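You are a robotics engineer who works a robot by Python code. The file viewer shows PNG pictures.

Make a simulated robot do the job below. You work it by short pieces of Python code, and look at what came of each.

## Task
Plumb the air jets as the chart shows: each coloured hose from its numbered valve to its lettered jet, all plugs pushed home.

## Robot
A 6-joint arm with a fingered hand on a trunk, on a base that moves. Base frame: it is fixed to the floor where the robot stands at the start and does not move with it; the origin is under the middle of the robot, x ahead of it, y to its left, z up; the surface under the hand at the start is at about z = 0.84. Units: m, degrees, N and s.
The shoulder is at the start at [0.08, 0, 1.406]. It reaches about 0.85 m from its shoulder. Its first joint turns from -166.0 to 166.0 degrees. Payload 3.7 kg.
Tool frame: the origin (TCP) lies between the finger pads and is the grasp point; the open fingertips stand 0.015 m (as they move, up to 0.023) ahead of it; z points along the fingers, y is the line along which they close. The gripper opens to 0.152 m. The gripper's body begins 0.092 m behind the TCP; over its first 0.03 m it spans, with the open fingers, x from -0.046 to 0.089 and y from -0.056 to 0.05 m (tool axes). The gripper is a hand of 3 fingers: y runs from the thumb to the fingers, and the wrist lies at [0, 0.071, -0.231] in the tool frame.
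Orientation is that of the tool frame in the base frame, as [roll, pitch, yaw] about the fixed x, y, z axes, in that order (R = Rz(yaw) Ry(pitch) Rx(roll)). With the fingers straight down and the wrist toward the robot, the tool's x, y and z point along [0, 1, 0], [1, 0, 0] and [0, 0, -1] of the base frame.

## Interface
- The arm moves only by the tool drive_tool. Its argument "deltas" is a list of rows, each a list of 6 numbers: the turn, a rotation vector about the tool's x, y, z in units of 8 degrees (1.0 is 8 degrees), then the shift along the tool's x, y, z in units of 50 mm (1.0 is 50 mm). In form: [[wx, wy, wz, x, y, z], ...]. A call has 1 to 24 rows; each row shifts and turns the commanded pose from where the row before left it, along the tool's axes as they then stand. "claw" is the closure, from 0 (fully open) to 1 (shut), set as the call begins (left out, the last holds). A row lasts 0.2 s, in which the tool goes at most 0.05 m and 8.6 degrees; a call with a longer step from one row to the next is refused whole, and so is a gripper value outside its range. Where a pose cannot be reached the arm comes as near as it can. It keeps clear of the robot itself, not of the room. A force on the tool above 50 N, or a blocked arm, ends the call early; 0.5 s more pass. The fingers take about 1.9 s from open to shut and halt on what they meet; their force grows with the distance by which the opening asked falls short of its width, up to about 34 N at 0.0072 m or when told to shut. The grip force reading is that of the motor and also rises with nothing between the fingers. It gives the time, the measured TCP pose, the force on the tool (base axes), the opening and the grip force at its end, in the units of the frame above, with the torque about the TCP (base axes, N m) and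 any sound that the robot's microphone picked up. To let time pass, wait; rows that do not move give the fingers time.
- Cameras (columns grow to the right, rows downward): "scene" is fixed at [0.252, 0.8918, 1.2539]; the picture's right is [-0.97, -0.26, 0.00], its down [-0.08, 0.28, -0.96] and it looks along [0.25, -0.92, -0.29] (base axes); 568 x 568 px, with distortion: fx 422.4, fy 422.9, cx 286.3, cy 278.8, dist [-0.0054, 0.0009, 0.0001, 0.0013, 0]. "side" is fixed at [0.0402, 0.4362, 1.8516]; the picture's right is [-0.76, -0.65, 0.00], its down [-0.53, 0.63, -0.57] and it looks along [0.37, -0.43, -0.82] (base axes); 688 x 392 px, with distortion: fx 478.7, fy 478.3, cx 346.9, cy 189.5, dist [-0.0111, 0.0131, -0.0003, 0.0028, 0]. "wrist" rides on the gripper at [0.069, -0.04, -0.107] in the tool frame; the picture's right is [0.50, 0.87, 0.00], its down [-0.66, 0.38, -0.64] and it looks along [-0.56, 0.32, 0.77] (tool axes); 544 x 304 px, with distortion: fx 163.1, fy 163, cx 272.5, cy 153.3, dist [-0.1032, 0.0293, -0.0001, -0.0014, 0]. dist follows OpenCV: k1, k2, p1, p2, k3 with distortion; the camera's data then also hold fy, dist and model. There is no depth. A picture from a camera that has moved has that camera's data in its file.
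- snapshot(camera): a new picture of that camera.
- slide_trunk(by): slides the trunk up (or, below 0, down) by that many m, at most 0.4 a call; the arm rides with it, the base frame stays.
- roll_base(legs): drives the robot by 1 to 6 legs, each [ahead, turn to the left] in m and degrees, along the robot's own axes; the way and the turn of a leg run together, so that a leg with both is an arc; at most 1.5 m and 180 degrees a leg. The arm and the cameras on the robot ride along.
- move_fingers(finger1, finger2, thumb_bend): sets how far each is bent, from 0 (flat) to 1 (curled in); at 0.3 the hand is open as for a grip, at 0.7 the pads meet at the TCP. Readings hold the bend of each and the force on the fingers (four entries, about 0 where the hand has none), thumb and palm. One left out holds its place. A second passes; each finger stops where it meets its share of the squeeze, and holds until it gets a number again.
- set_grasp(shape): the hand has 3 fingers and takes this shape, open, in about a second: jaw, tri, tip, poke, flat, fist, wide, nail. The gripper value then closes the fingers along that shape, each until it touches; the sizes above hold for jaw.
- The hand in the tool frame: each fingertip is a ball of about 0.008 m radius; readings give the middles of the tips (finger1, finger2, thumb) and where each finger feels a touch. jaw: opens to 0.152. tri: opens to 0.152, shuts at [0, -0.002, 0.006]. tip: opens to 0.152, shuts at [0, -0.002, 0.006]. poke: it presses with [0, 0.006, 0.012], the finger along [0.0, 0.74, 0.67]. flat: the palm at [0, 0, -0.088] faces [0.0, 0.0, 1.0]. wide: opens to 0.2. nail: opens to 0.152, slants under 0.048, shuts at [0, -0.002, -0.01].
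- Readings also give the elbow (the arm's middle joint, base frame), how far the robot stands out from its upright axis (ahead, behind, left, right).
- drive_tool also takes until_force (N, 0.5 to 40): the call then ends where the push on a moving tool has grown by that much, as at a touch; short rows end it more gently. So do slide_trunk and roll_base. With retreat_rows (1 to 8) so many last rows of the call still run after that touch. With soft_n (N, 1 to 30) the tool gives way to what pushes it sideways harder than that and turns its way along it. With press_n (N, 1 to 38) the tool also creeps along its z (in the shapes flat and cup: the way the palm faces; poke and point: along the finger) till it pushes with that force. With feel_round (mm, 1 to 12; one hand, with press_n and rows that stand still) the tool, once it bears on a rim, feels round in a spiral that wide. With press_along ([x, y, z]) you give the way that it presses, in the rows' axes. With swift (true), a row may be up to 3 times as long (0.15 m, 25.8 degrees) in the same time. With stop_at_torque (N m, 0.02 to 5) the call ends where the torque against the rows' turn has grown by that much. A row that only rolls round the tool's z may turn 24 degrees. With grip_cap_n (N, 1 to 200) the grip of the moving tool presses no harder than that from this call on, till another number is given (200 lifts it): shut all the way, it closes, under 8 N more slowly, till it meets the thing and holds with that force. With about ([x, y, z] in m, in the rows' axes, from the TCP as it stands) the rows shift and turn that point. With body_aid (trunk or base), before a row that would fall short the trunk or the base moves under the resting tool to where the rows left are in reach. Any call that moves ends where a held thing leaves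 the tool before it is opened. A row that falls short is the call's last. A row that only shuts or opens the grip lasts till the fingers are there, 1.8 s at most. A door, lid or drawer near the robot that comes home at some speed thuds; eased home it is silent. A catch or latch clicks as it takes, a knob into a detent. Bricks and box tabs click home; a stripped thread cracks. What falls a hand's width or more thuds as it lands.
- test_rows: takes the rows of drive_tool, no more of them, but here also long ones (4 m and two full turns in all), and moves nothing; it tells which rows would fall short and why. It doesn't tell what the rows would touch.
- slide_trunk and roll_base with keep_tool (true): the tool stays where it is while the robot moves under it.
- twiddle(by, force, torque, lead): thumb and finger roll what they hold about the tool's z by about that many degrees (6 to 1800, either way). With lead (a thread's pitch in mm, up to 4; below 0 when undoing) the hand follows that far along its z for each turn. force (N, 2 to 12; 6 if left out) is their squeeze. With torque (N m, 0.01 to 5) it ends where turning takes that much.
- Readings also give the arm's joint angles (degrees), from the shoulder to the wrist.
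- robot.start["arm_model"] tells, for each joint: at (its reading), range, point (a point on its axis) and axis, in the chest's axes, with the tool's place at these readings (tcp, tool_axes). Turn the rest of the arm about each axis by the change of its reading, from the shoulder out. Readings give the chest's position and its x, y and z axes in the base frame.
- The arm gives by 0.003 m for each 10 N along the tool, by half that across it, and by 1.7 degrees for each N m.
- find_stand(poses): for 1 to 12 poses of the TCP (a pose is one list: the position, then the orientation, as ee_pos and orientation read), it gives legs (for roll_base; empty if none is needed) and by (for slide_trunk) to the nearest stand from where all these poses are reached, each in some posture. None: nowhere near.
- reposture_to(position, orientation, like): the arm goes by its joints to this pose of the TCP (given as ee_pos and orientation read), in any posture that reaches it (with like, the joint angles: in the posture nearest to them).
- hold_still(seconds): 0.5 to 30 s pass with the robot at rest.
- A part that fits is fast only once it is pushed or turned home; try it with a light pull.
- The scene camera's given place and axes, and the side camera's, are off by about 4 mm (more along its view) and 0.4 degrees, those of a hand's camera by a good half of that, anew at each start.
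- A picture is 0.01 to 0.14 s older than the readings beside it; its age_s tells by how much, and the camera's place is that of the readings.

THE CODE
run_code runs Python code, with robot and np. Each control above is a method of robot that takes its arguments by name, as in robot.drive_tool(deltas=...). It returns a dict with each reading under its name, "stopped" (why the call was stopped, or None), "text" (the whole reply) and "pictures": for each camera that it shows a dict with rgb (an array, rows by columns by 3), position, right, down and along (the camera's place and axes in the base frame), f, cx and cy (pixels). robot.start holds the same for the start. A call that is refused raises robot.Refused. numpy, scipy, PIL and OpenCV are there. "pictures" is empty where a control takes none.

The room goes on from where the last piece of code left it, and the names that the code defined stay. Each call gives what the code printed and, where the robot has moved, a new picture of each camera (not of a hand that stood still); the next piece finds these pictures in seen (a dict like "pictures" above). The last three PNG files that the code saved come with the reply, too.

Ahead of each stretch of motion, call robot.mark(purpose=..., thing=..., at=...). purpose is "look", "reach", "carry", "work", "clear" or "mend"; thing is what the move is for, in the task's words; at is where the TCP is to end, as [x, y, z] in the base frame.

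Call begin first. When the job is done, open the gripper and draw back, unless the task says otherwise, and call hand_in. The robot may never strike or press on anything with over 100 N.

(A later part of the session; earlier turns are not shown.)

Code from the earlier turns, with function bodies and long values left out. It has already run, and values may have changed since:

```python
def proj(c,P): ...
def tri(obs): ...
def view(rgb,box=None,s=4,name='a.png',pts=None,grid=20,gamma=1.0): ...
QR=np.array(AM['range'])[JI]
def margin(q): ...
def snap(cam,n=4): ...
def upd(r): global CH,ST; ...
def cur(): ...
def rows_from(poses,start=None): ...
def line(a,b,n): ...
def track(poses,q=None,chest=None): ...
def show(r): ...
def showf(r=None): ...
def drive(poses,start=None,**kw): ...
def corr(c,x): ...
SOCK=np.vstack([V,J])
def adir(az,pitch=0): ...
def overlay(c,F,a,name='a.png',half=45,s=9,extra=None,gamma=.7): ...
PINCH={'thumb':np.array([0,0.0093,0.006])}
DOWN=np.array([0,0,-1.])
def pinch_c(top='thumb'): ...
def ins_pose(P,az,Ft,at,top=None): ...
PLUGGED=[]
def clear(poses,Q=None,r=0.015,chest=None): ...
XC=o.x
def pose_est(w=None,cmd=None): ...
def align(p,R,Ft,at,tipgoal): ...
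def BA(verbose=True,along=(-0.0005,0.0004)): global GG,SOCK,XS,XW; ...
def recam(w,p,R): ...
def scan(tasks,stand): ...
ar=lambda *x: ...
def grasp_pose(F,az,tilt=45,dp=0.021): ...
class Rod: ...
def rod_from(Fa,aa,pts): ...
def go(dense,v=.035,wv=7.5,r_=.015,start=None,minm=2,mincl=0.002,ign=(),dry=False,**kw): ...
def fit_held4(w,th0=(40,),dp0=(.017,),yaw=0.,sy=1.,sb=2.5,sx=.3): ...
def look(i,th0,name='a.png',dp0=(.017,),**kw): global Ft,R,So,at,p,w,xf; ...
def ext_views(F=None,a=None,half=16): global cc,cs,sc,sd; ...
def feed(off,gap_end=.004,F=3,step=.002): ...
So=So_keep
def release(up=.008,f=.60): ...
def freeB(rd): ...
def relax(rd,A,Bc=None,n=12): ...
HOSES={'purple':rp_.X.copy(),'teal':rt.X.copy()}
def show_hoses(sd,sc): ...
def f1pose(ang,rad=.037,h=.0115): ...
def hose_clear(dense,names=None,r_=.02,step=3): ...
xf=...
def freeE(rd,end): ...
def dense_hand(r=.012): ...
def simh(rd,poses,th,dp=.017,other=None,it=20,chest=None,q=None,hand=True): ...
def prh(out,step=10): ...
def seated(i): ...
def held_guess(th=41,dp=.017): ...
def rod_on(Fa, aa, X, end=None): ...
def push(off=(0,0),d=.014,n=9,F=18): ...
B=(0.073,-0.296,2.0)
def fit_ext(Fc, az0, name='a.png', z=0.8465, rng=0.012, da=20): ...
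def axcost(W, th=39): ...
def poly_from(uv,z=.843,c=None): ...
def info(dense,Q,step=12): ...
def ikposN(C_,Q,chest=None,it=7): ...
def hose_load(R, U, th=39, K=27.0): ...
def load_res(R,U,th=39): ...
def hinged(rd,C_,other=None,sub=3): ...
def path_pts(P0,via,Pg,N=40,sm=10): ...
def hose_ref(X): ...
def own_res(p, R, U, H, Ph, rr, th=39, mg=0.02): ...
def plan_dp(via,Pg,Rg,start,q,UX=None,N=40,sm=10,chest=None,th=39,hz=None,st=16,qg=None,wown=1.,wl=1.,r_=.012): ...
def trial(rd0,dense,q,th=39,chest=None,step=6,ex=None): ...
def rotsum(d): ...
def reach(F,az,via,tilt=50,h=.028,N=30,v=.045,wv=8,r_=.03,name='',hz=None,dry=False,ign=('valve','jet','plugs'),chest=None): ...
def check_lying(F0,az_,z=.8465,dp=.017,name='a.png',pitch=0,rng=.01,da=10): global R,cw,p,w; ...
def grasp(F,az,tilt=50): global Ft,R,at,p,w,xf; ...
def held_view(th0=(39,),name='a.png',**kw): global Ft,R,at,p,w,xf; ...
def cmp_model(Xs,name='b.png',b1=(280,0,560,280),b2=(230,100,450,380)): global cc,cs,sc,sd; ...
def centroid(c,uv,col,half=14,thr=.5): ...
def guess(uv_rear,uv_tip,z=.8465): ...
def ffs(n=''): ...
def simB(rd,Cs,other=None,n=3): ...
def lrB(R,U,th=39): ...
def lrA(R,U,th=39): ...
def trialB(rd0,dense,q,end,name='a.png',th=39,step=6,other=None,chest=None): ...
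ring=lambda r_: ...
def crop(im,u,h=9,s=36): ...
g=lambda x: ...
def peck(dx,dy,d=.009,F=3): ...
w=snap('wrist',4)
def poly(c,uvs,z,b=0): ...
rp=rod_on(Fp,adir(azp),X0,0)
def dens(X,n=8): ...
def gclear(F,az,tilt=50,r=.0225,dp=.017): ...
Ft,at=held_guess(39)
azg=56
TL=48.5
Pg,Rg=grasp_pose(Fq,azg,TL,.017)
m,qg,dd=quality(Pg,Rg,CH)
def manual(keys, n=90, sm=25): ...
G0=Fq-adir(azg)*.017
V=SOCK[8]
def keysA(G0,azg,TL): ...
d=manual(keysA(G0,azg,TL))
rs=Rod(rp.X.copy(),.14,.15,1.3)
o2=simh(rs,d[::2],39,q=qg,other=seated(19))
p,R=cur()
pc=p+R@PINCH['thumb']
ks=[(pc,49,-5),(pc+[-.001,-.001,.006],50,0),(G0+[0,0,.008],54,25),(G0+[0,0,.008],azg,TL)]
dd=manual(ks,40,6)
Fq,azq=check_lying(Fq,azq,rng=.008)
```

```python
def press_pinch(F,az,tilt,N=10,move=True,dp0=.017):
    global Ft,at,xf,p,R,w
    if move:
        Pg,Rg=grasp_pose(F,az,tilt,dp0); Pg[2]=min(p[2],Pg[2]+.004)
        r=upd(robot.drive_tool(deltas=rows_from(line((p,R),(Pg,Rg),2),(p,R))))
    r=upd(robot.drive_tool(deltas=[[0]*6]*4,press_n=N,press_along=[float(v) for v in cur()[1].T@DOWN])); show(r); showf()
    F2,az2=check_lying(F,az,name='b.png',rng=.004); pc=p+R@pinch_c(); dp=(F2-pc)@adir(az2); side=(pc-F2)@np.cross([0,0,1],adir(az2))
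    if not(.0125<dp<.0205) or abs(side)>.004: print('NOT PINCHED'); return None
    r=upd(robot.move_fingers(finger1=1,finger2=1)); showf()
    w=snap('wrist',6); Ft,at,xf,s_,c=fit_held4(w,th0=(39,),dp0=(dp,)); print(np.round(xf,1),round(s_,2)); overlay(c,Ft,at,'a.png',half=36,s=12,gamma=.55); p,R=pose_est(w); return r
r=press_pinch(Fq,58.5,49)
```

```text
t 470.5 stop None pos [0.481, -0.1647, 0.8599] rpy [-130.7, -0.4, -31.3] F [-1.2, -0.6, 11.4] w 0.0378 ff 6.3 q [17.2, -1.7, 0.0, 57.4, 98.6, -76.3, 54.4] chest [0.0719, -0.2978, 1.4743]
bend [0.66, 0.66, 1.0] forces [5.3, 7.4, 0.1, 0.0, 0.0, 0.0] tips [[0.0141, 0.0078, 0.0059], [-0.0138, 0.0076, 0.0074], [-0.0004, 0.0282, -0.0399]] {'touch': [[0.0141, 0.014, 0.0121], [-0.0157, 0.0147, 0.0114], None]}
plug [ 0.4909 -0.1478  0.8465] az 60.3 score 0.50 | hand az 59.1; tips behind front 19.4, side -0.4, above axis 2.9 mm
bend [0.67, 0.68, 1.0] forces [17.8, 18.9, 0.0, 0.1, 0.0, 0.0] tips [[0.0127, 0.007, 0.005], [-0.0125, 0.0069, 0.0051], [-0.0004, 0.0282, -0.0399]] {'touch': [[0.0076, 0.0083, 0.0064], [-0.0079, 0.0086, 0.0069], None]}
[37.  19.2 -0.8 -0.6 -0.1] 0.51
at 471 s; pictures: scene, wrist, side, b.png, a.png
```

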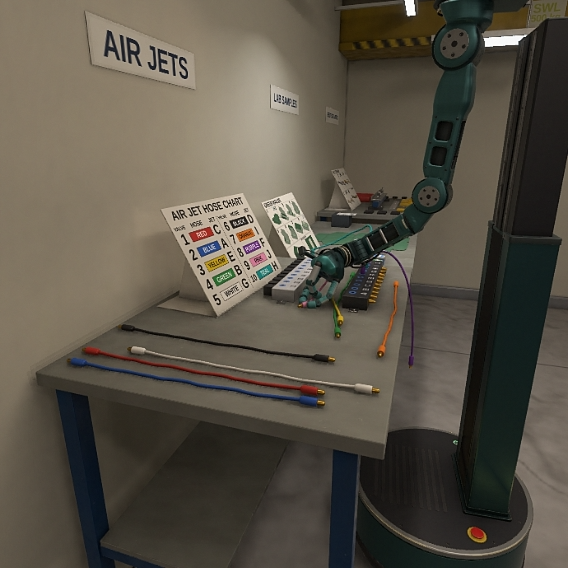

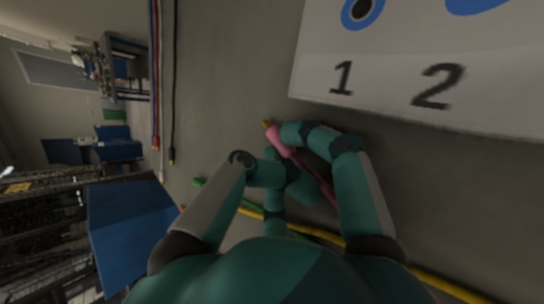

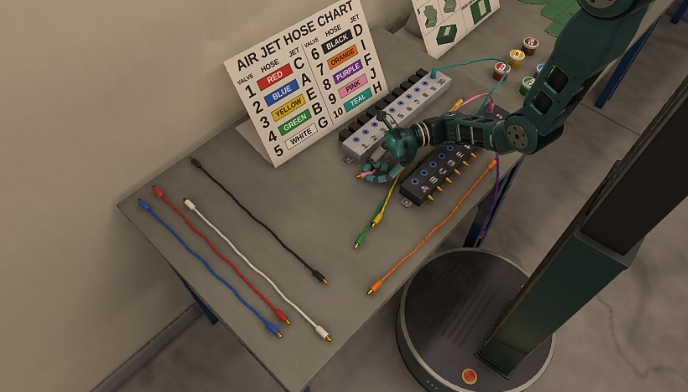

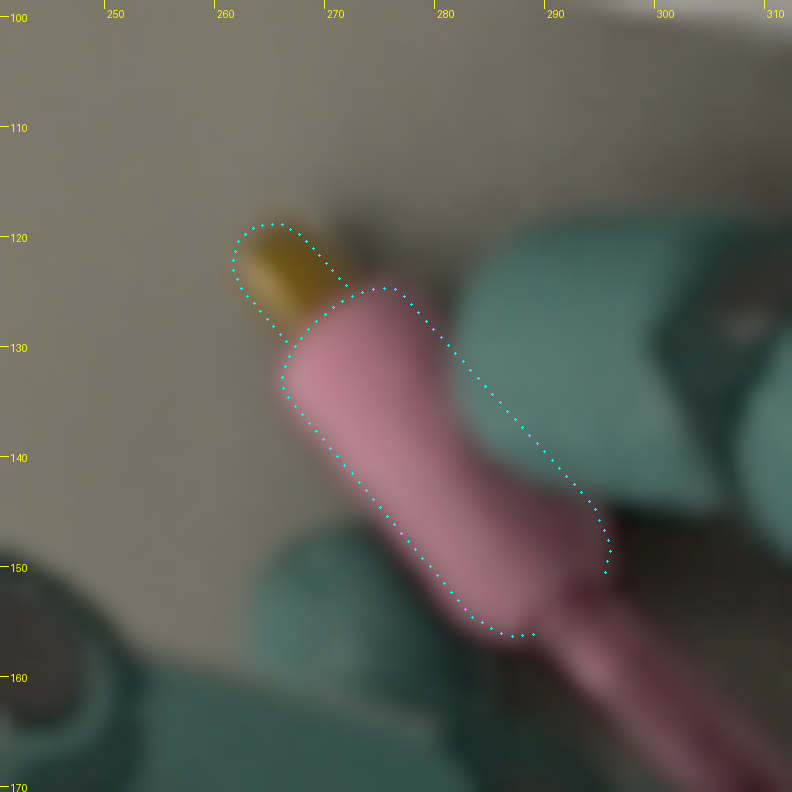

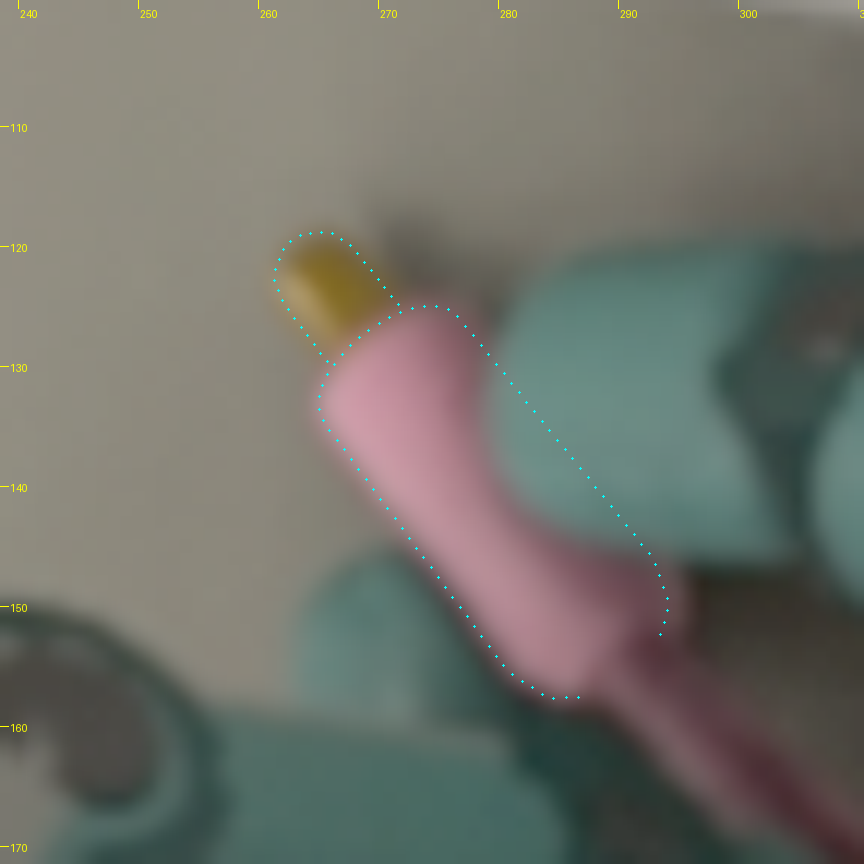

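```python
p,R=cur(); G0=p+R@PINCH['thumb']; V=SOCK[8]
Pi,Ri=ins_pose(V+[0,0,.0145+.016],84,Ft,at); Gi=Pi+Ri@PINCH['thumb']; thf=-np.degrees(np.arctan2(-at[1],at[2]))
keys=[(G0,59,49),(G0+[-.012,.003,.045],72,45),(ar(.447,-.17,.94),89,32),(ar(.463,-.26,.953),89,10),(ar(.50,-.38,.96),86,-22),(Gi+[-.005,.01,.035],84,thf+2),(Gi,84,thf)]
d=manual(keys); d[0]=(p,R); d[-1]=(Pi,Ri)
robot.mark(purpose='carry',thing='pink plug to valve 9',at=[float(v) for v in Pi])
r=go(d,.022,4.5,r_=.016,ign=('table',)); showf()
if r is not None: look(8,(36,42),dp0=(.019,))
```

```text
rows 28 margin 3.2 step 6.2 q3min 58 {'table': (0.0039, 0, 4), 'valve': (0.0047, 0, 2), 'jet': (0.0276, 1, 6), 'chart': (0.0519, 27, 13), 'plugs': (0.0086, 0, 15)} qend [ 20.  22.  72.   3. -94.  78.]
t 478.0 stop None pos [0.5469, -0.5047, 0.9213] rpy [143.2, -0.3, -5.7] F [0.0, -0.4, -1.0] w 0.0364 ff 11.6 q [19.9, 21.1, 0.0, 72.2, 3.2, -93.7, 78.0] chest [0.074, -0.2977, 1.4741]
bend [0.68, 0.68, 1.0] forces [12.7, 12.4, 0.1, 0.0, 0.0, 0.0] tips [[0.0127, 0.007, 0.005], [-0.0125, 0.0069, 0.0051], [-0.0004, 0.0282, -0.0399]] {'touch': [[0.0074, 0.0067, 0.0052], [-0.0078, 0.0081, 0.0054], None]}
fit [36.3 19.5 -1.5 -0.5 -0.1] 0.51 rings [ 0.7 -0.9 -0.7] [('7', 0.86), ('8', 0.86), ('9', 0.86)] | tip-socket mm [-2.5 -0.4 12.8] axis deg [-0.2 -0.4]
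at 478 s; pictures: scene, wrist, side, a.png
```

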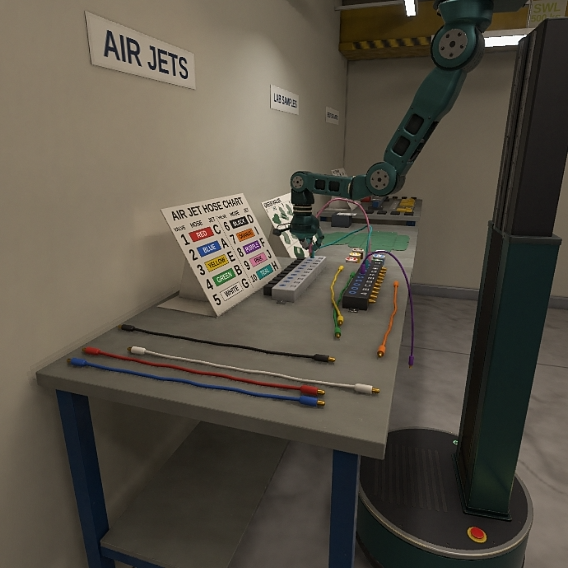

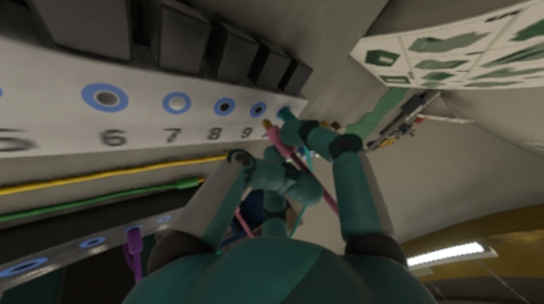

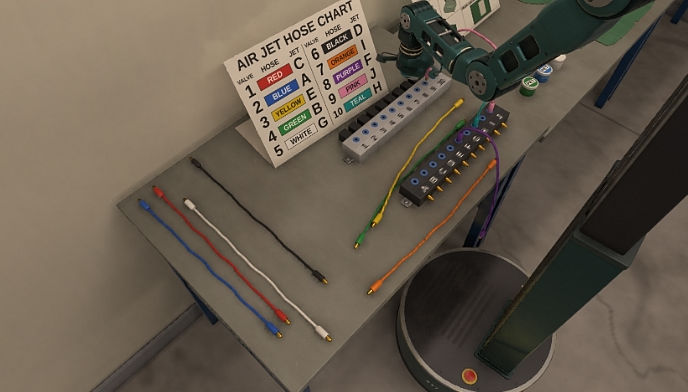

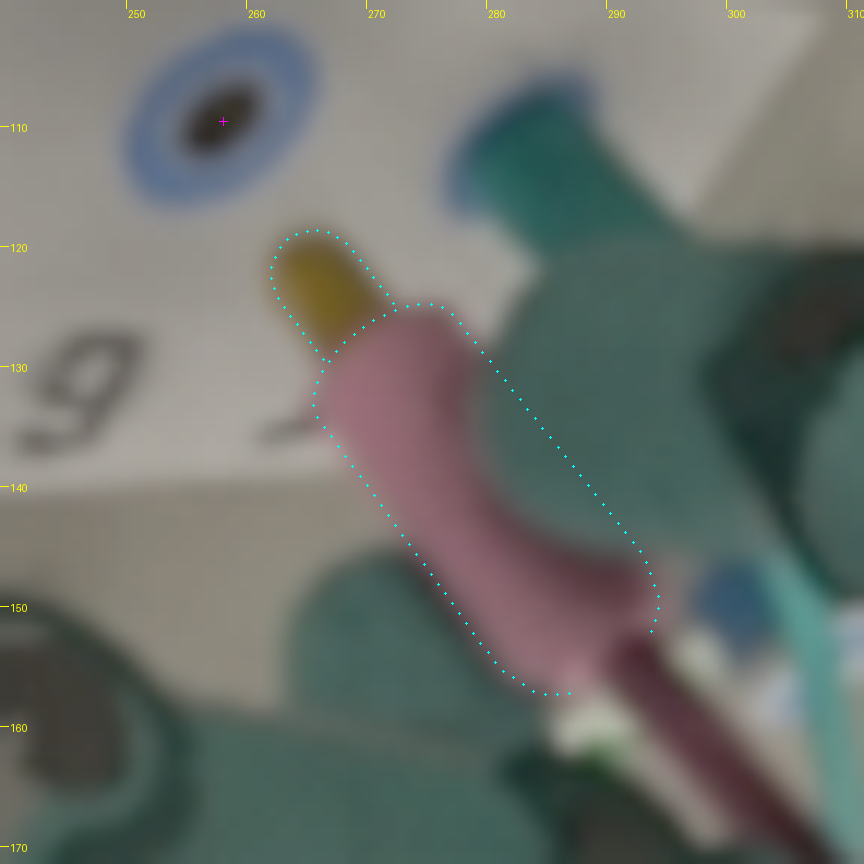

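```python
def approach(i,th0=(36,42),h=.004,dp0=(.017,)):
    P2,R2=align(p,R,Ft,at,So+[0,0,h]); r=drive(line((p,R),(P2,R2),3)+[(P2,R2)],start=(p,R),until_force=3); showf(); look(i,th0,dp0=dp0); ext_views()
robot.mark(purpose='work',thing='push pink plug into valve 9',at=[float(v) for v in Pi-[0,0,.031]])
approach(8,dp0=(.019,))
```

```text
t 479.1 stop None pos [0.5491, -0.5037, 0.9139] rpy [143.2, -0.4, -5.6] F [-0.5, 0.1, 0.0] w 0.0365 ff 12.2 q [19.7, 21.6, 0.0, 69.7, 3.3, -91.6, 78.0] chest [0.074, -0.2976, 1.4741]
bend [0.68, 0.68, 1.0] forces [12.7, 12.3, 0.0, 0.0, 0.0, 0.0] tips [[0.0127, 0.007, 0.005], [-0.0125, 0.0069, 0.0051], [-0.0004, 0.0282, -0.0399]] {'touch': [[0.0075, 0.006, 0.0048], [-0.0069, 0.0083, 0.0061], None]}
fit [35.4 19.6 -1.5 -0.7 -0.1] 0.5 rings [-0.  -0.7 -0.6] [('7', 0.86), ('8', 0.85), ('9', 0.77)] | tip-socket mm [-0.  -0.1  4.9] axis deg [-0.4 -1.3]
at 479 s; pictures: scene, wrist, side, a.png, b.png
```

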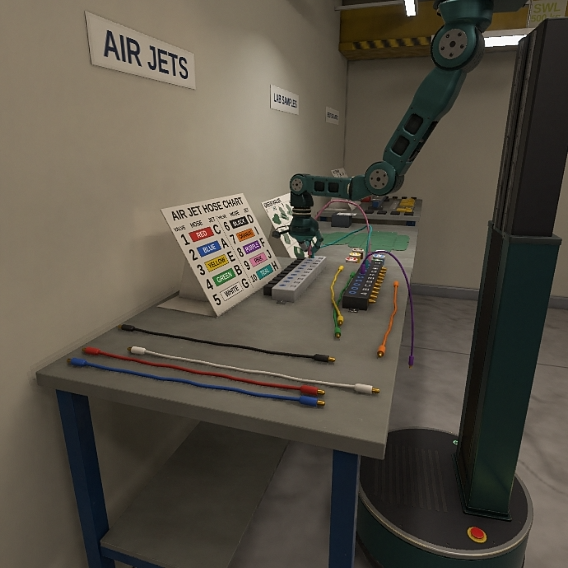

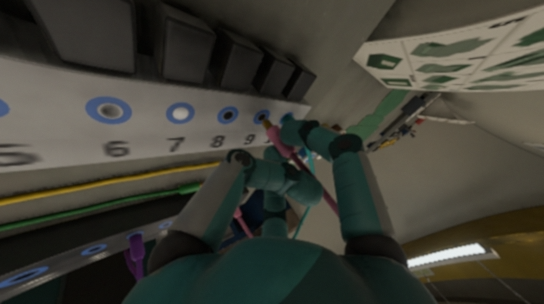

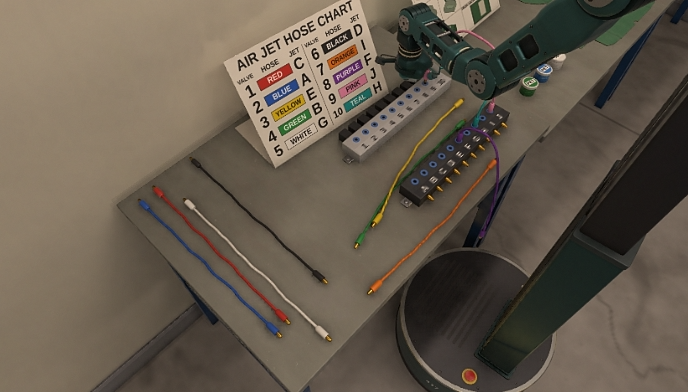

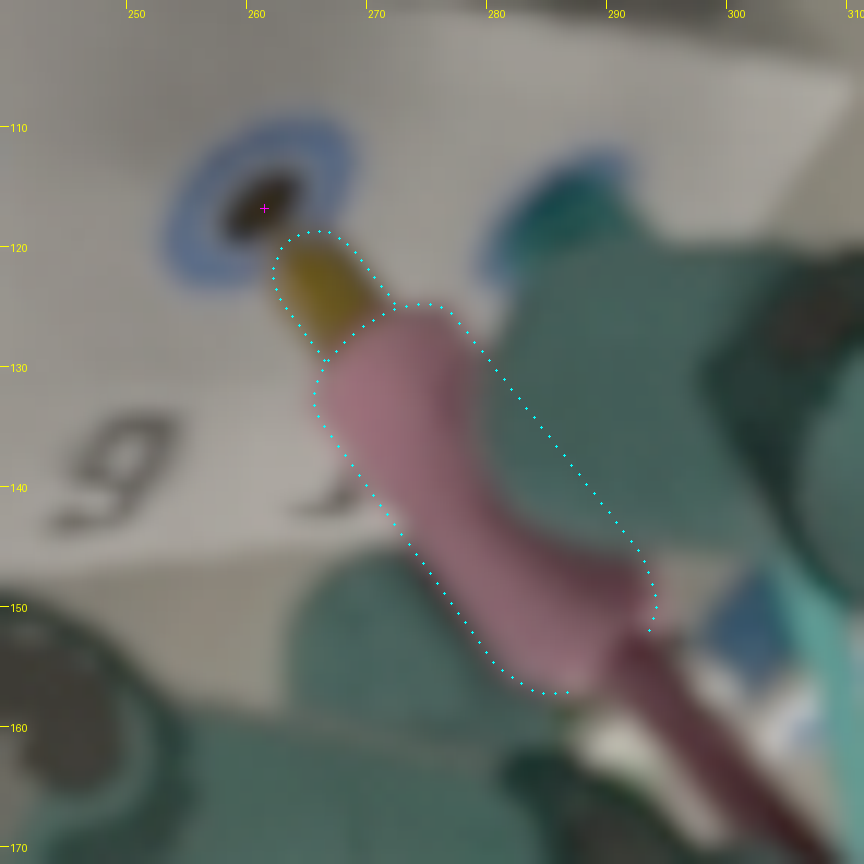

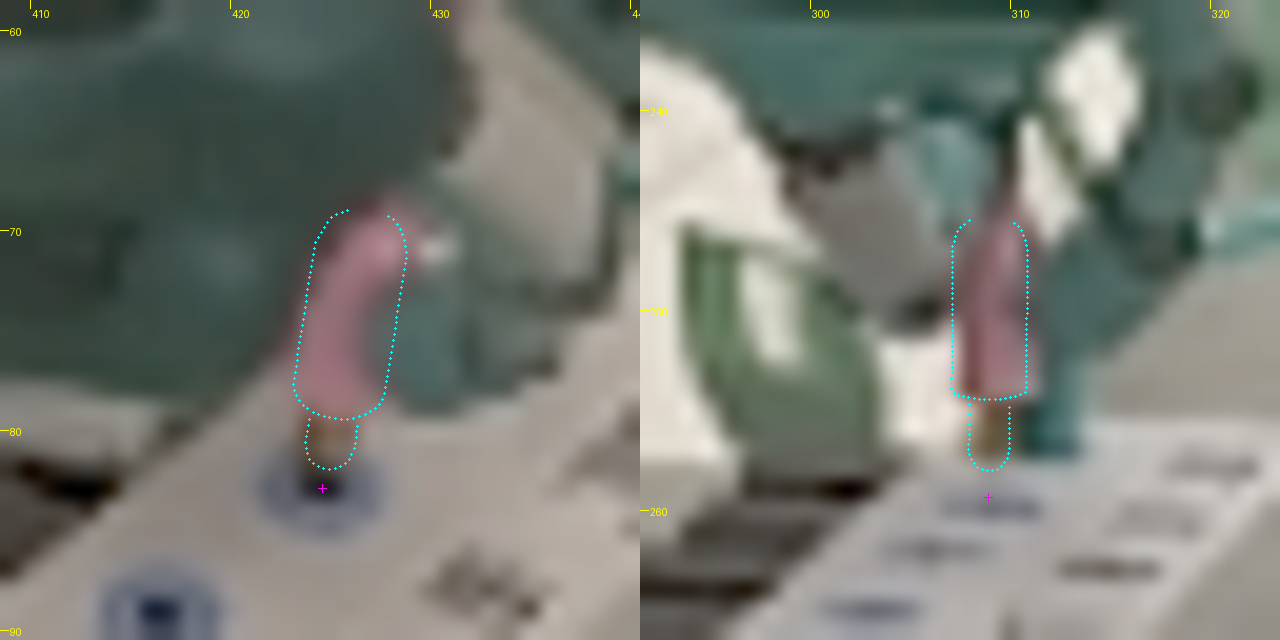

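```python
r=feed((0,0)); look(8,(36,),dp0=(.019,))
```

```text
t 481.2 stop stopped in row 8: the force on the tool changed by as much as was asked; the commanded pose now lies on the row's line, as far along as the tool got F [-0.1, -0.2, -0.1] T [-0.02, 0.0, -0.03] ff [12.8, 12.4, 0.0] heard None | front gap [-0.3 -0.2  9.7] touch [-0.2  0.8 29.8] tipsx [ 12.7 -12.5]
fit [36.7 20.4 -1.7 -0.1 -0.1] 0.46 rings [ 0.2 -0.7 -0.4] [('7', 0.86), ('8', 0.86), ('9', 0.76)] | tip-socket mm [ 0.1  0.  -6. ] axis deg [ 0.3 -0.1]
at 481 s; pictures: scene, wrist, side, a.png
```

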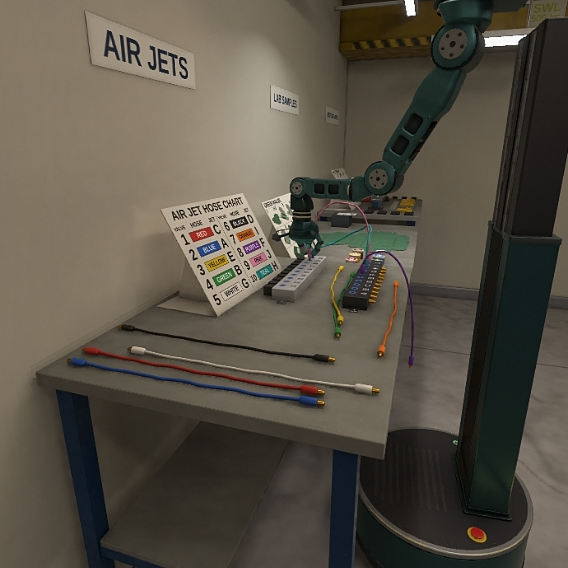

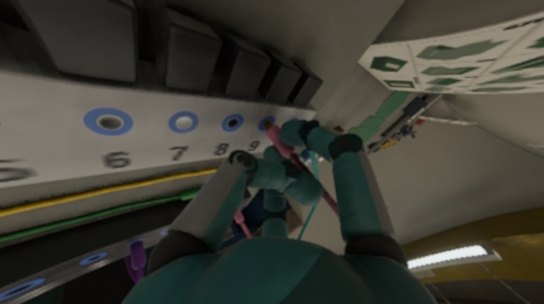

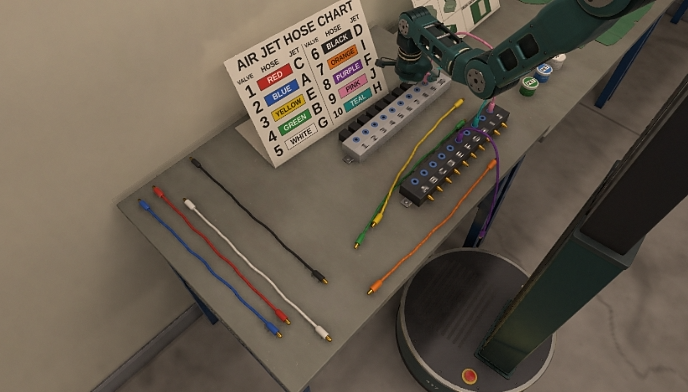

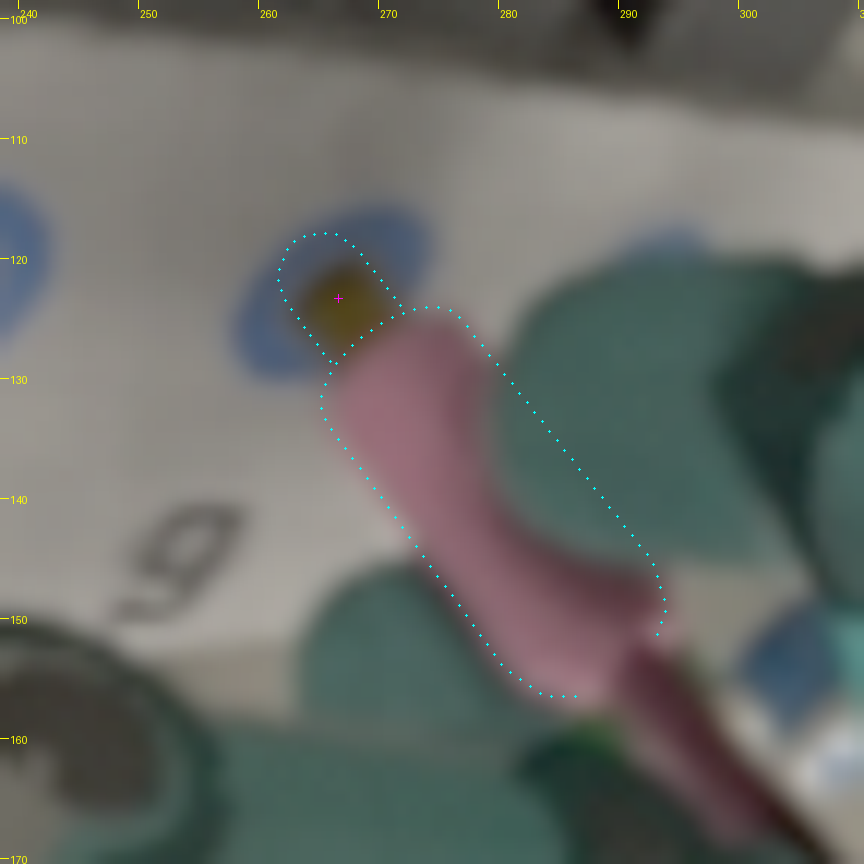

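```python
r=upd(robot.move_fingers(finger1=1,finger2=1)); showf()
r=push((0,0),.018,10,20); look(8,(36,),dp0=(.017,))
```

```text
bend [0.68, 0.68, 1.0] forces [15.1, 14.7, 0.0, 0.0, 0.1, 0.1] tips [[0.0127, 0.007, 0.005], [-0.0125, 0.0069, 0.0051], [-0.0004, 0.0282, -0.0399]] {'touch': [[0.0068, 0.0075, 0.0051], [-0.0068, 0.0086, 0.0054], None]}
t 484.8 stop None F [-1.5, 0.9, 12.6] T [-0.13, 0.03, 0.02] ff [14.9, 15.8, 0.1] heard snap | front gap [ 2.3  1.3 -3.2] touch [ 1.2  2.8 16.9] tipsx [  9.7 -12.5]
fit [34.  16.3 -0.1 -0.2 -0.1] 0.31 rings [ 0.4 -0.3 -0.2] [('7', 0.85), ('8', 0.85)] | tip-socket mm [  1.2   1.3 -13.1] axis deg [ 0.1 -3.1]
at 485 s; pictures: scene, wrist, side, a.png
```

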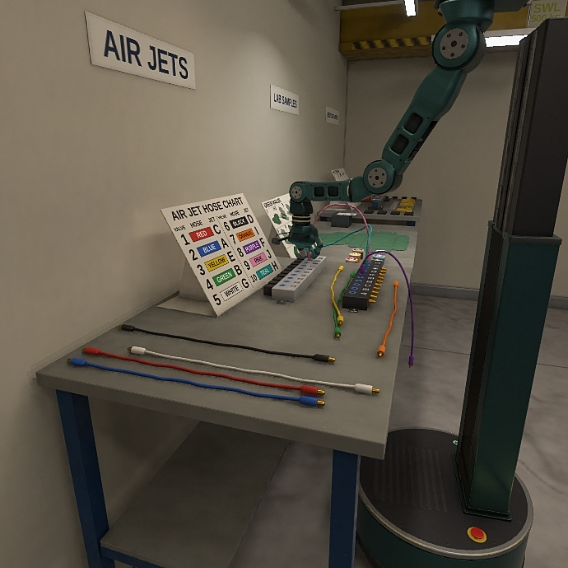

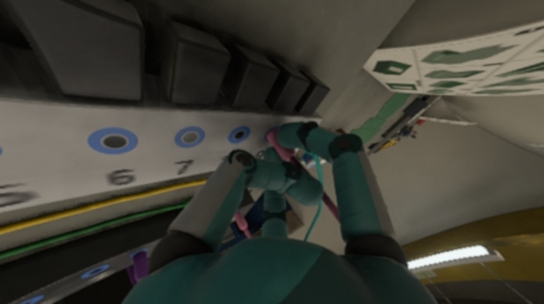

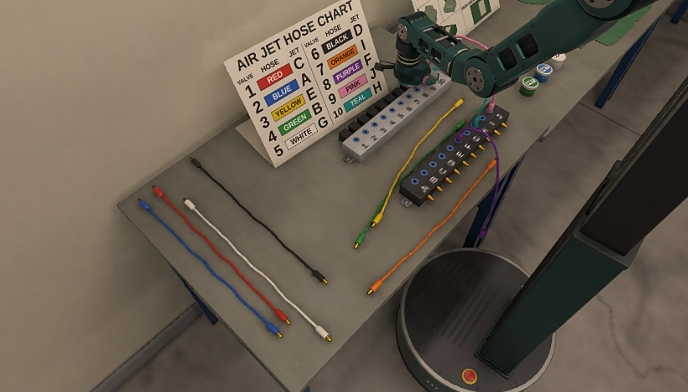

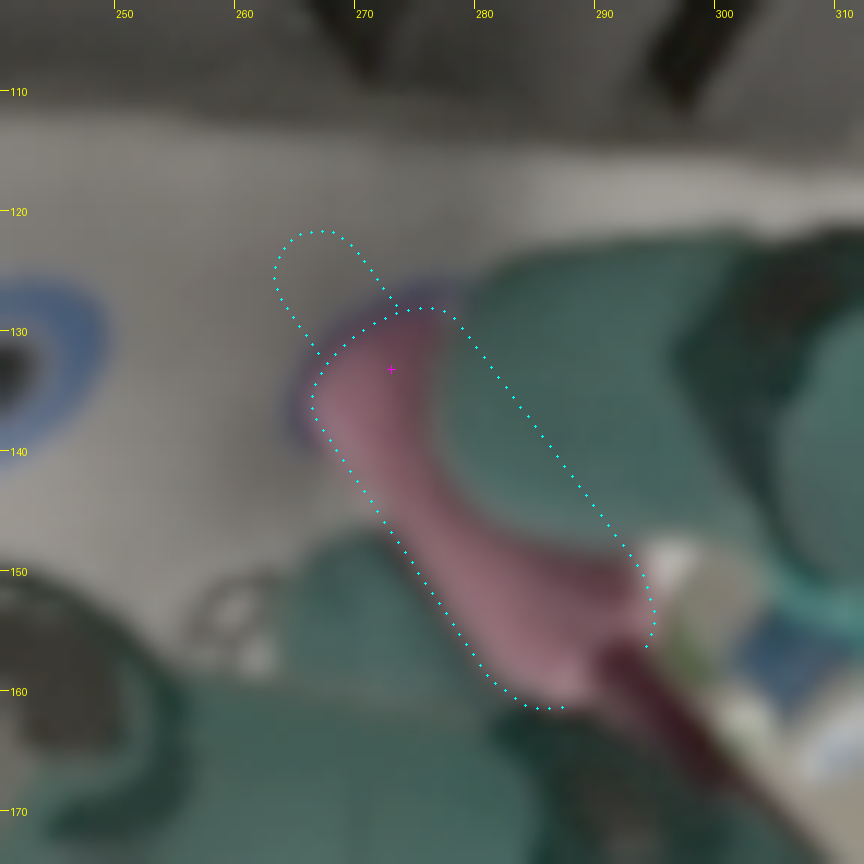

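```python
release(.006,.61); PLUGGED.append(8)
sd=snap('side',8); sc=snap('scene',8); cs=corr(sd,XS); cc=corr(sc,XC); cc['cx']+=1
view(sd['rgb'],(440,110,520,260),7,'a.png',grid=10,gamma=.6); view(sc['rgb'],(330,190,430,380),6,'b.png',grid=10,gamma=.6)
print(np.round(HOSES['purple'][::2],3).tolist())
```

```text
t 485.5 stop None F [0.7, -1.0, 1.3] T [-0.05, 0.03, 0.02] ff [15.5, 14.1, 0.0] heard None | front gap [0.3 2.1 2.1] touch [-0.7  2.7 18.3] tipsx [  9.7 -13.3]
bend [0.61, 0.61, 1.0] forces [0.1, 0.0, 0.0, 0.0, 0.1, 0.0] tips [[0.0215, 0.0129, 0.0064], [-0.0224, 0.0133, 0.0059], [-0.0004, 0.0282, -0.0399]] {}
[[0.355, -0.394, 0.86], [0.355, -0.394, 0.904], [0.333, -0.391, 0.939], [0.291, -0.386, 0.942], [0.254, -0.381, 0.919], [0.228, -0.378, 0.883], [0.211, -0.375, 0.843], [0.2, -0.374, 0.8], [0.192, -0.373, 0.756], [0.187, -0.372, 0.713], [0.183, -0.372, 0.669], [0.179, -0.371, 0.625], [0.179, -0.371, 0.581]]
at 487 s; pictures: scene, wrist, side, a.png, b.png
```

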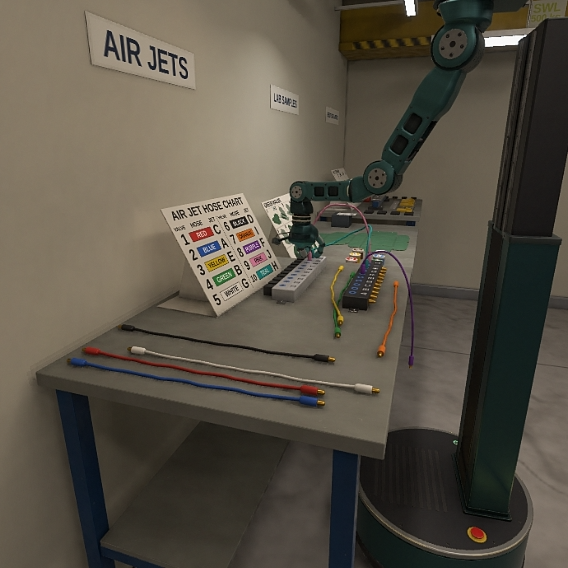

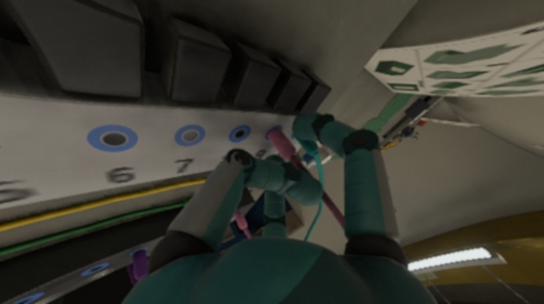

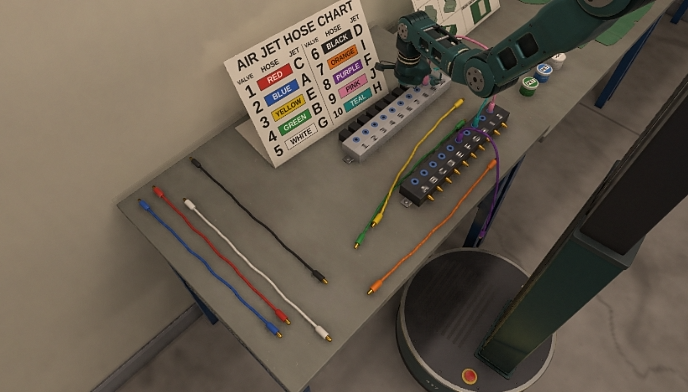

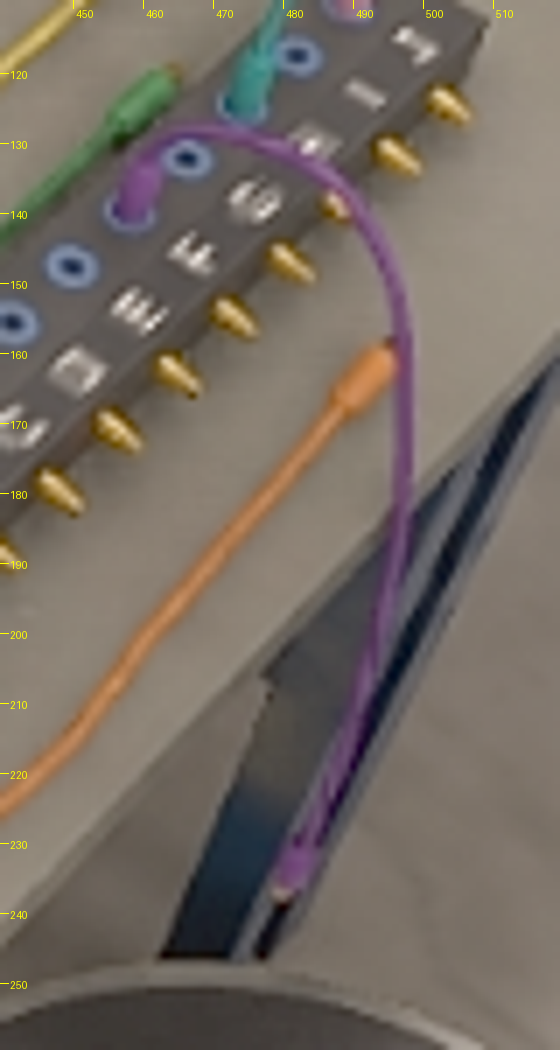

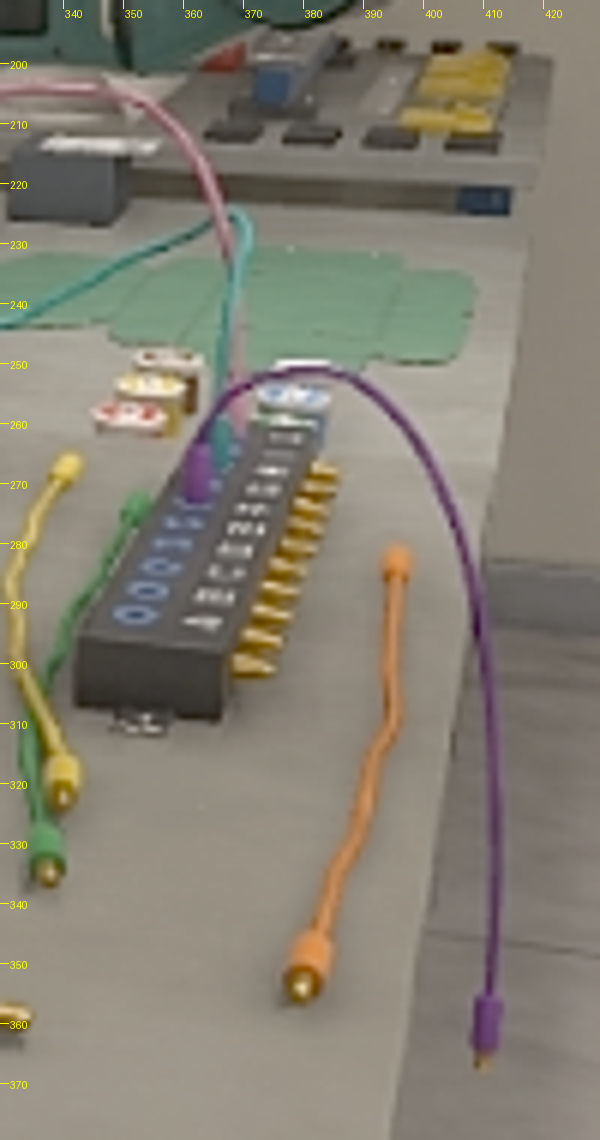

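```python
p,R=cur(); pc=p+R@PINCH['thumb']
d=manual([(pc,84,-37),(pc+[.002,.03,.022],86,-36),(ar(.53,-.40,.96),100,-30),(ar(.49,-.34,.98),120,-25)],40,8); d[0]=(p,R)
robot.mark(purpose='clear',thing='draw back from valve 9',at=[float(v) for v in d[-1][0]])
r=go(d,.035,7,r_=.026,ign=('valve','plugs'))
rs=Rod(rod_from(SOCK[8],DOWN,np.array([SOCK[8]+[0,0,.1],[.5,-.52,1.06],[.4,-.535,1.06],SOCK[19]+[0,0,.1],SOCK[19]-[0,0,.015]])),.14,.15,1.3); relax(rs,seated(8),seated(19),20)
cmp_model([rs.X,HOSES['teal'],HOSES['purple']],b1=(380,0,560,250),b2=(280,180,440,380))
w=snap('wrist',4); p,R=pose_est(w); cw=corr(recam(w,p,R),XW); view(w['rgb'],None,2.5,'c.png',pts=proj(cw,np.vstack([rs.X,HOSES['teal']])),grid=40,gamma=.7)
```

```text
rows 8 margin -8.3 step 8.9 q3min 66 {'table': (0.0546, 0, 0), 'valve': (0.0193, 0, 0), 'chart': (0.0415, 0, 13), 'plugs': (0.0091, 0, 0)} qend [   3.    5.  111.   15. -123.   66.]
NOT DRIVEN {}
at 487 s; pictures: b.png, c.png
```

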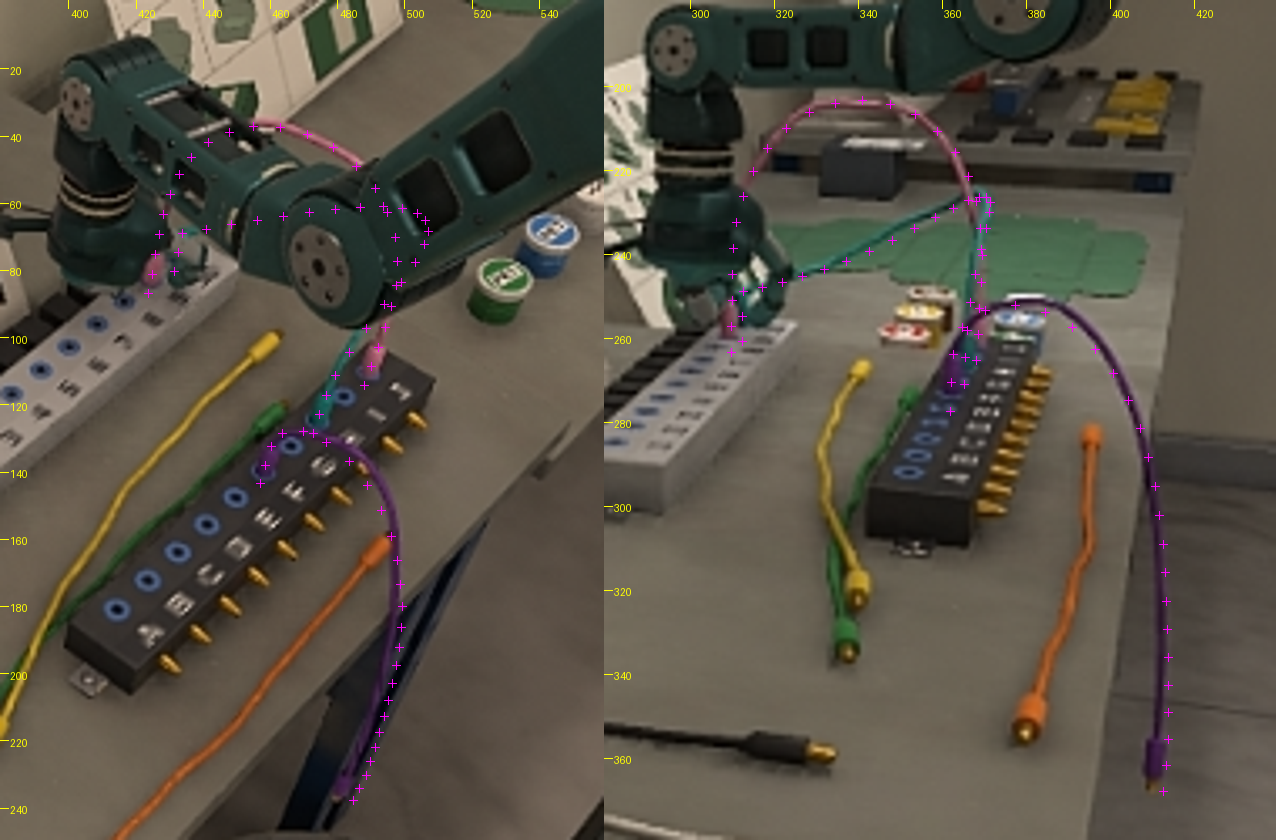

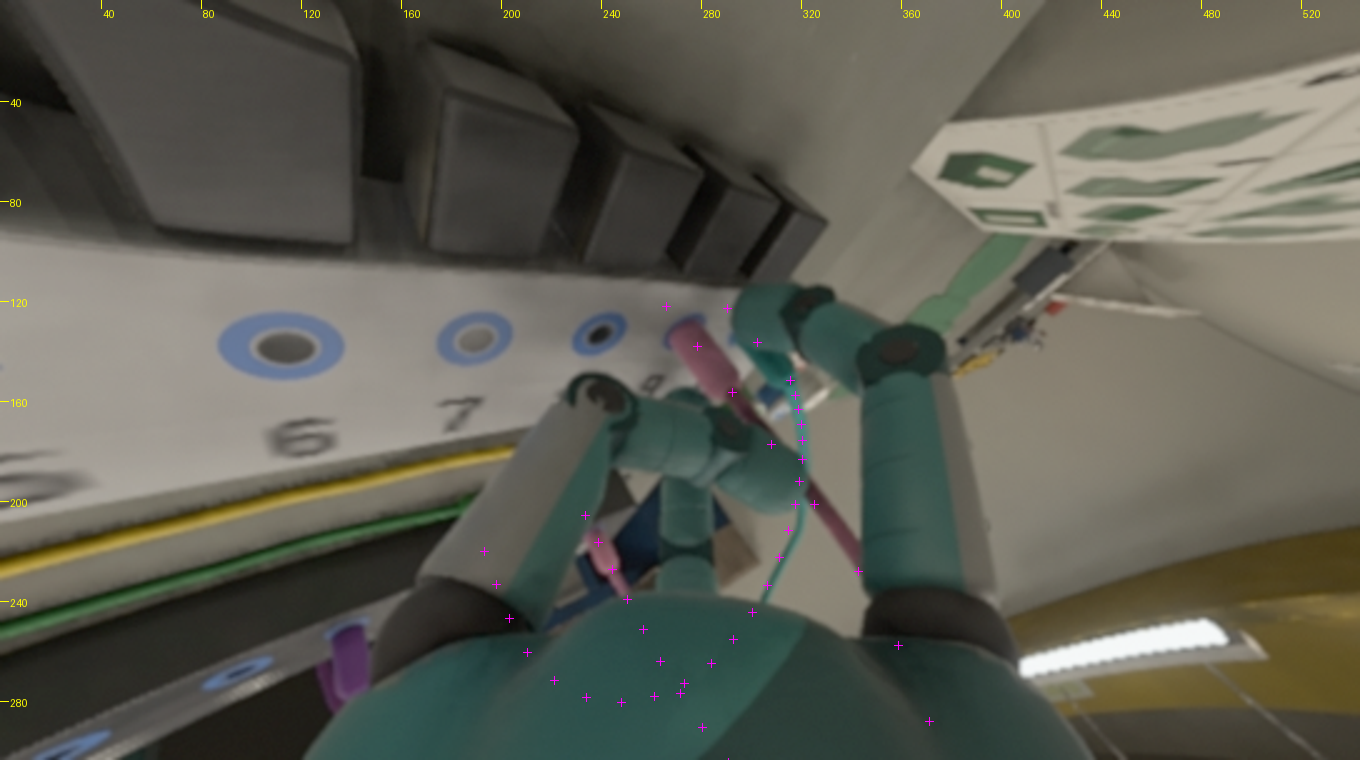

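```python
HOSES['pink']=rs.X.copy()
view(sd['rgb'],(470,220,494,244),30,'a.png',grid=4,gamma=.6); view(sc['rgb'],(398,348,422,372),30,'b.png',grid=4,gamma=.6)
for a,b in (((482.6,230.6),(410.7,355)),((480.6,235.6),(410.2,364.7)),((479.6,237.6),(409.4,367.6))): print(tri([(cs,a),(cc,b)]))
Ft,at=held_guess(38)
Fh=np.array([.186,-.372,.592])
tasks=[('low %d'%l,)+ins_pose(Fh,l,Ft,at) for l in (90,120,150,165,180,195,210,240,270)]+[('V8 %d'%l,)+ins_pose(SOCK[7]+[0,0,.02],l,Ft,at) for l in (70,85,100,130,160,180)]
for st in (B,(0.0,-.296,2),(-.05,-.3,2)):
    print(st); scan(tasks,st)
```

```text
(array([ 0.19  , -0.3532,  0.6344]), [array([0.1, 0.1]), array([-0.1, -0. ])])
(array([ 0.1891, -0.3574,  0.599 ]), [array([0.2, 0.3]), array([-0.3, -0.1])])
(array([ 0.1899, -0.3562,  0.5889]), [array([0. , 0.1]), array([-0.1, -0. ])])
(0.073, -0.296, 2.0)
  low 90                 -- -8 [-33. -27.  74.   2. -45. 124.]
  low 120                dz -0.05..+0.02 best 15 at +0.02 [-148.  -14.   36.   -3.  -21. -147.]
  low 150                dz -0.12..+0.02 best 8 at -0.08 [ 156.  -29.   85.   -2.  -55. -123.]
  low 165                dz -0.12..+0.02 best 16 at -0.08 [ 144.  -26.   84.   -2.  -57. -126.]
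  low 180                dz -0.12..+0.02 best 13 at -0.08 [ 134.  -23.   83.   -2.  -58. -131.]
  low 195                dz -0.12..-0.01 best 15 at -0.08 [ 124.  -21.   81.   -2.  -59. -136.]
  low 210                dz -0.15..-0.01 best 20 at -0.08 [ 115.  -18.   80.   -1.  -60. -143.]
  low 240                dz -0.19..-0.01 best 12 at -0.01 [  98.   -3.   45.   -1.  -40. -155.]
  low 270                -- -13 [  82.    0.   41.   -1.  -40. -169.]
  V8 70                  dz -0.01..+0.07 best 28 at +0.07 [ 13.  26.  61.   2. -87.  98.]
  V8 85                  dz -0.01..+0.07 best 23 at +0.07 [ 13.  20.  71.   2. -91.  84.]
  V8 100                 dz -0.01..+0.07 best 20 at +0.07 [ 14.  15.  78.   2. -94.  68.]
  V8 130                 dz +0.02..+0.07 best 17 at +0.07 [ 20.   8.  88.   1. -98.  32.]
  V8 160                 dz +0.02..+0.07 best 16 at +0.07 [ 28.   6.  91.  -0. -99.  -6.]
  V8 180                 dz +0.02..+0.07 best 17 at +0.07 [ 34.   8.  88.  -1. -98. -32.]
(0.0, -0.296, 2)
  low 90                 -- -8 [-11. -23.  83.   2. -59. 101.]
  low 120                dz -0.01..+0.02 best 14 at +0.02 [ -8.  -9.  34.   4. -25.  67.]
  low 150                dz -0.29..+0.02 best 19 at -0.01 [ 60. -22.  59.  -1. -39. -27.]
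  low 165                dz -0.29..+0.02 best 38 at -0.05 [ 84. -26.  73.  -2. -48. -66.]
  low 180                dz -0.29..+0.02 best 40 at -0.05 [ 90. -22.  72.  -3. -50. -86.]
  low 195                dz -0.33..+0.02 best 37 at -0.05 [  88.  -19.   70.   -3.  -51. -100.]
  low 210                dz -0.29..-0.01 best 32 at -0.05 [  85.  -15.   68.   -2.  -52. -111.]
  low 240                dz -0.29..-0.01 best 12 at -0.01 [  74.   -1.   43.   -2.  -41. -130.]
  low 270                -- -13 [  62.  -14.  124.   -1. -109. -150.]
  V8 70                  dz -0.08..+0.02 best 22 at -0.01 [ 12.  41.  53.   2. -93. 100.]
  V8 85                  dz -0.05..+0.07 best 23 at +0.02 [ 12.  35.  56.   2. -91.  85.]
  V8 100                 dz -0.05..+0.07 best 30 at +0.07 [ 12.  30.  54.   2. -85.  69.]
  V8 130                 dz -0.01..+0.07 best 22 at +0.07 [ 17.  21.  69.   1. -92.  35.]
  V8 160                 dz -0.01..+0.07 best 20 at +0.07 [ 24.  18.  74.  -0. -94.  -2.]
  V8 180                 dz -0.01..+0.07 best 22 at +0.07 [ 29.  20.  72.  -1. -93. -27.]
(-0.05, -0.3, 2)
  low 90                 -- -8 [  -8.  -23.  131.    2. -108.  101.]
  low 120                dz -0.05..+0.02 best 16 at -0.01 [ -6. -13.  54.   3. -42.  66.]
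  low 150                dz -0.01..+0.02 best 12 at +0.02 [ 21.  -7.  32.   1. -27.  10.]
  low 165                dz -0.05..+0.02 best 19 at -0.01 [ 42. -17.  57.  -1. -42. -24.]
  low 180                dz -0.15..+0.02 best 29 at -0.01 [ 56. -15.  56.  -2. -42. -53.]
  low 195                dz -0.29..-0.01 best 33 at -0.01 [ 63. -11.  53.  -3. -42. -74.]
  low 210                dz -0.29..-0.01 best 32 at -0.05 [ 64. -14.  67.  -2. -53. -91.]
  low 240                dz -0.29..-0.01 best 12 at -0.26 [  59.  -17.  120.   -2. -101. -118.]
  low 270                -- -13 [  51.   -9.  121.   -1. -110. -139.]
  V8 70                  dz -0.15..-0.05 best 20 at -0.08 [ 11.  54.  40.   2. -94. 102.]
  V8 85                  dz -0.12..-0.01 best 19 at -0.05 [ 10.  46.  49.   2. -96.  87.]
  V8 100                 dz -0.08..+0.02 best 24 at +0.02 [ 11.  41.  45.   2. -86.  71.]
  V8 130                 dz -0.05..+0.07 best 30 at +0.07 [ 15.  32.  51.   1. -84.  37.]
  V8 160                 dz -0.01..+0.07 best 26 at +0.07 [ 21.  27.  59.   0. -88.   1.]
  V8 180                 dz -0.01..+0.07 best 28 at +0.07 [ 25.  29.  56.  -1. -87. -23.]
at 487 s; pictures: a.png, b.png
```

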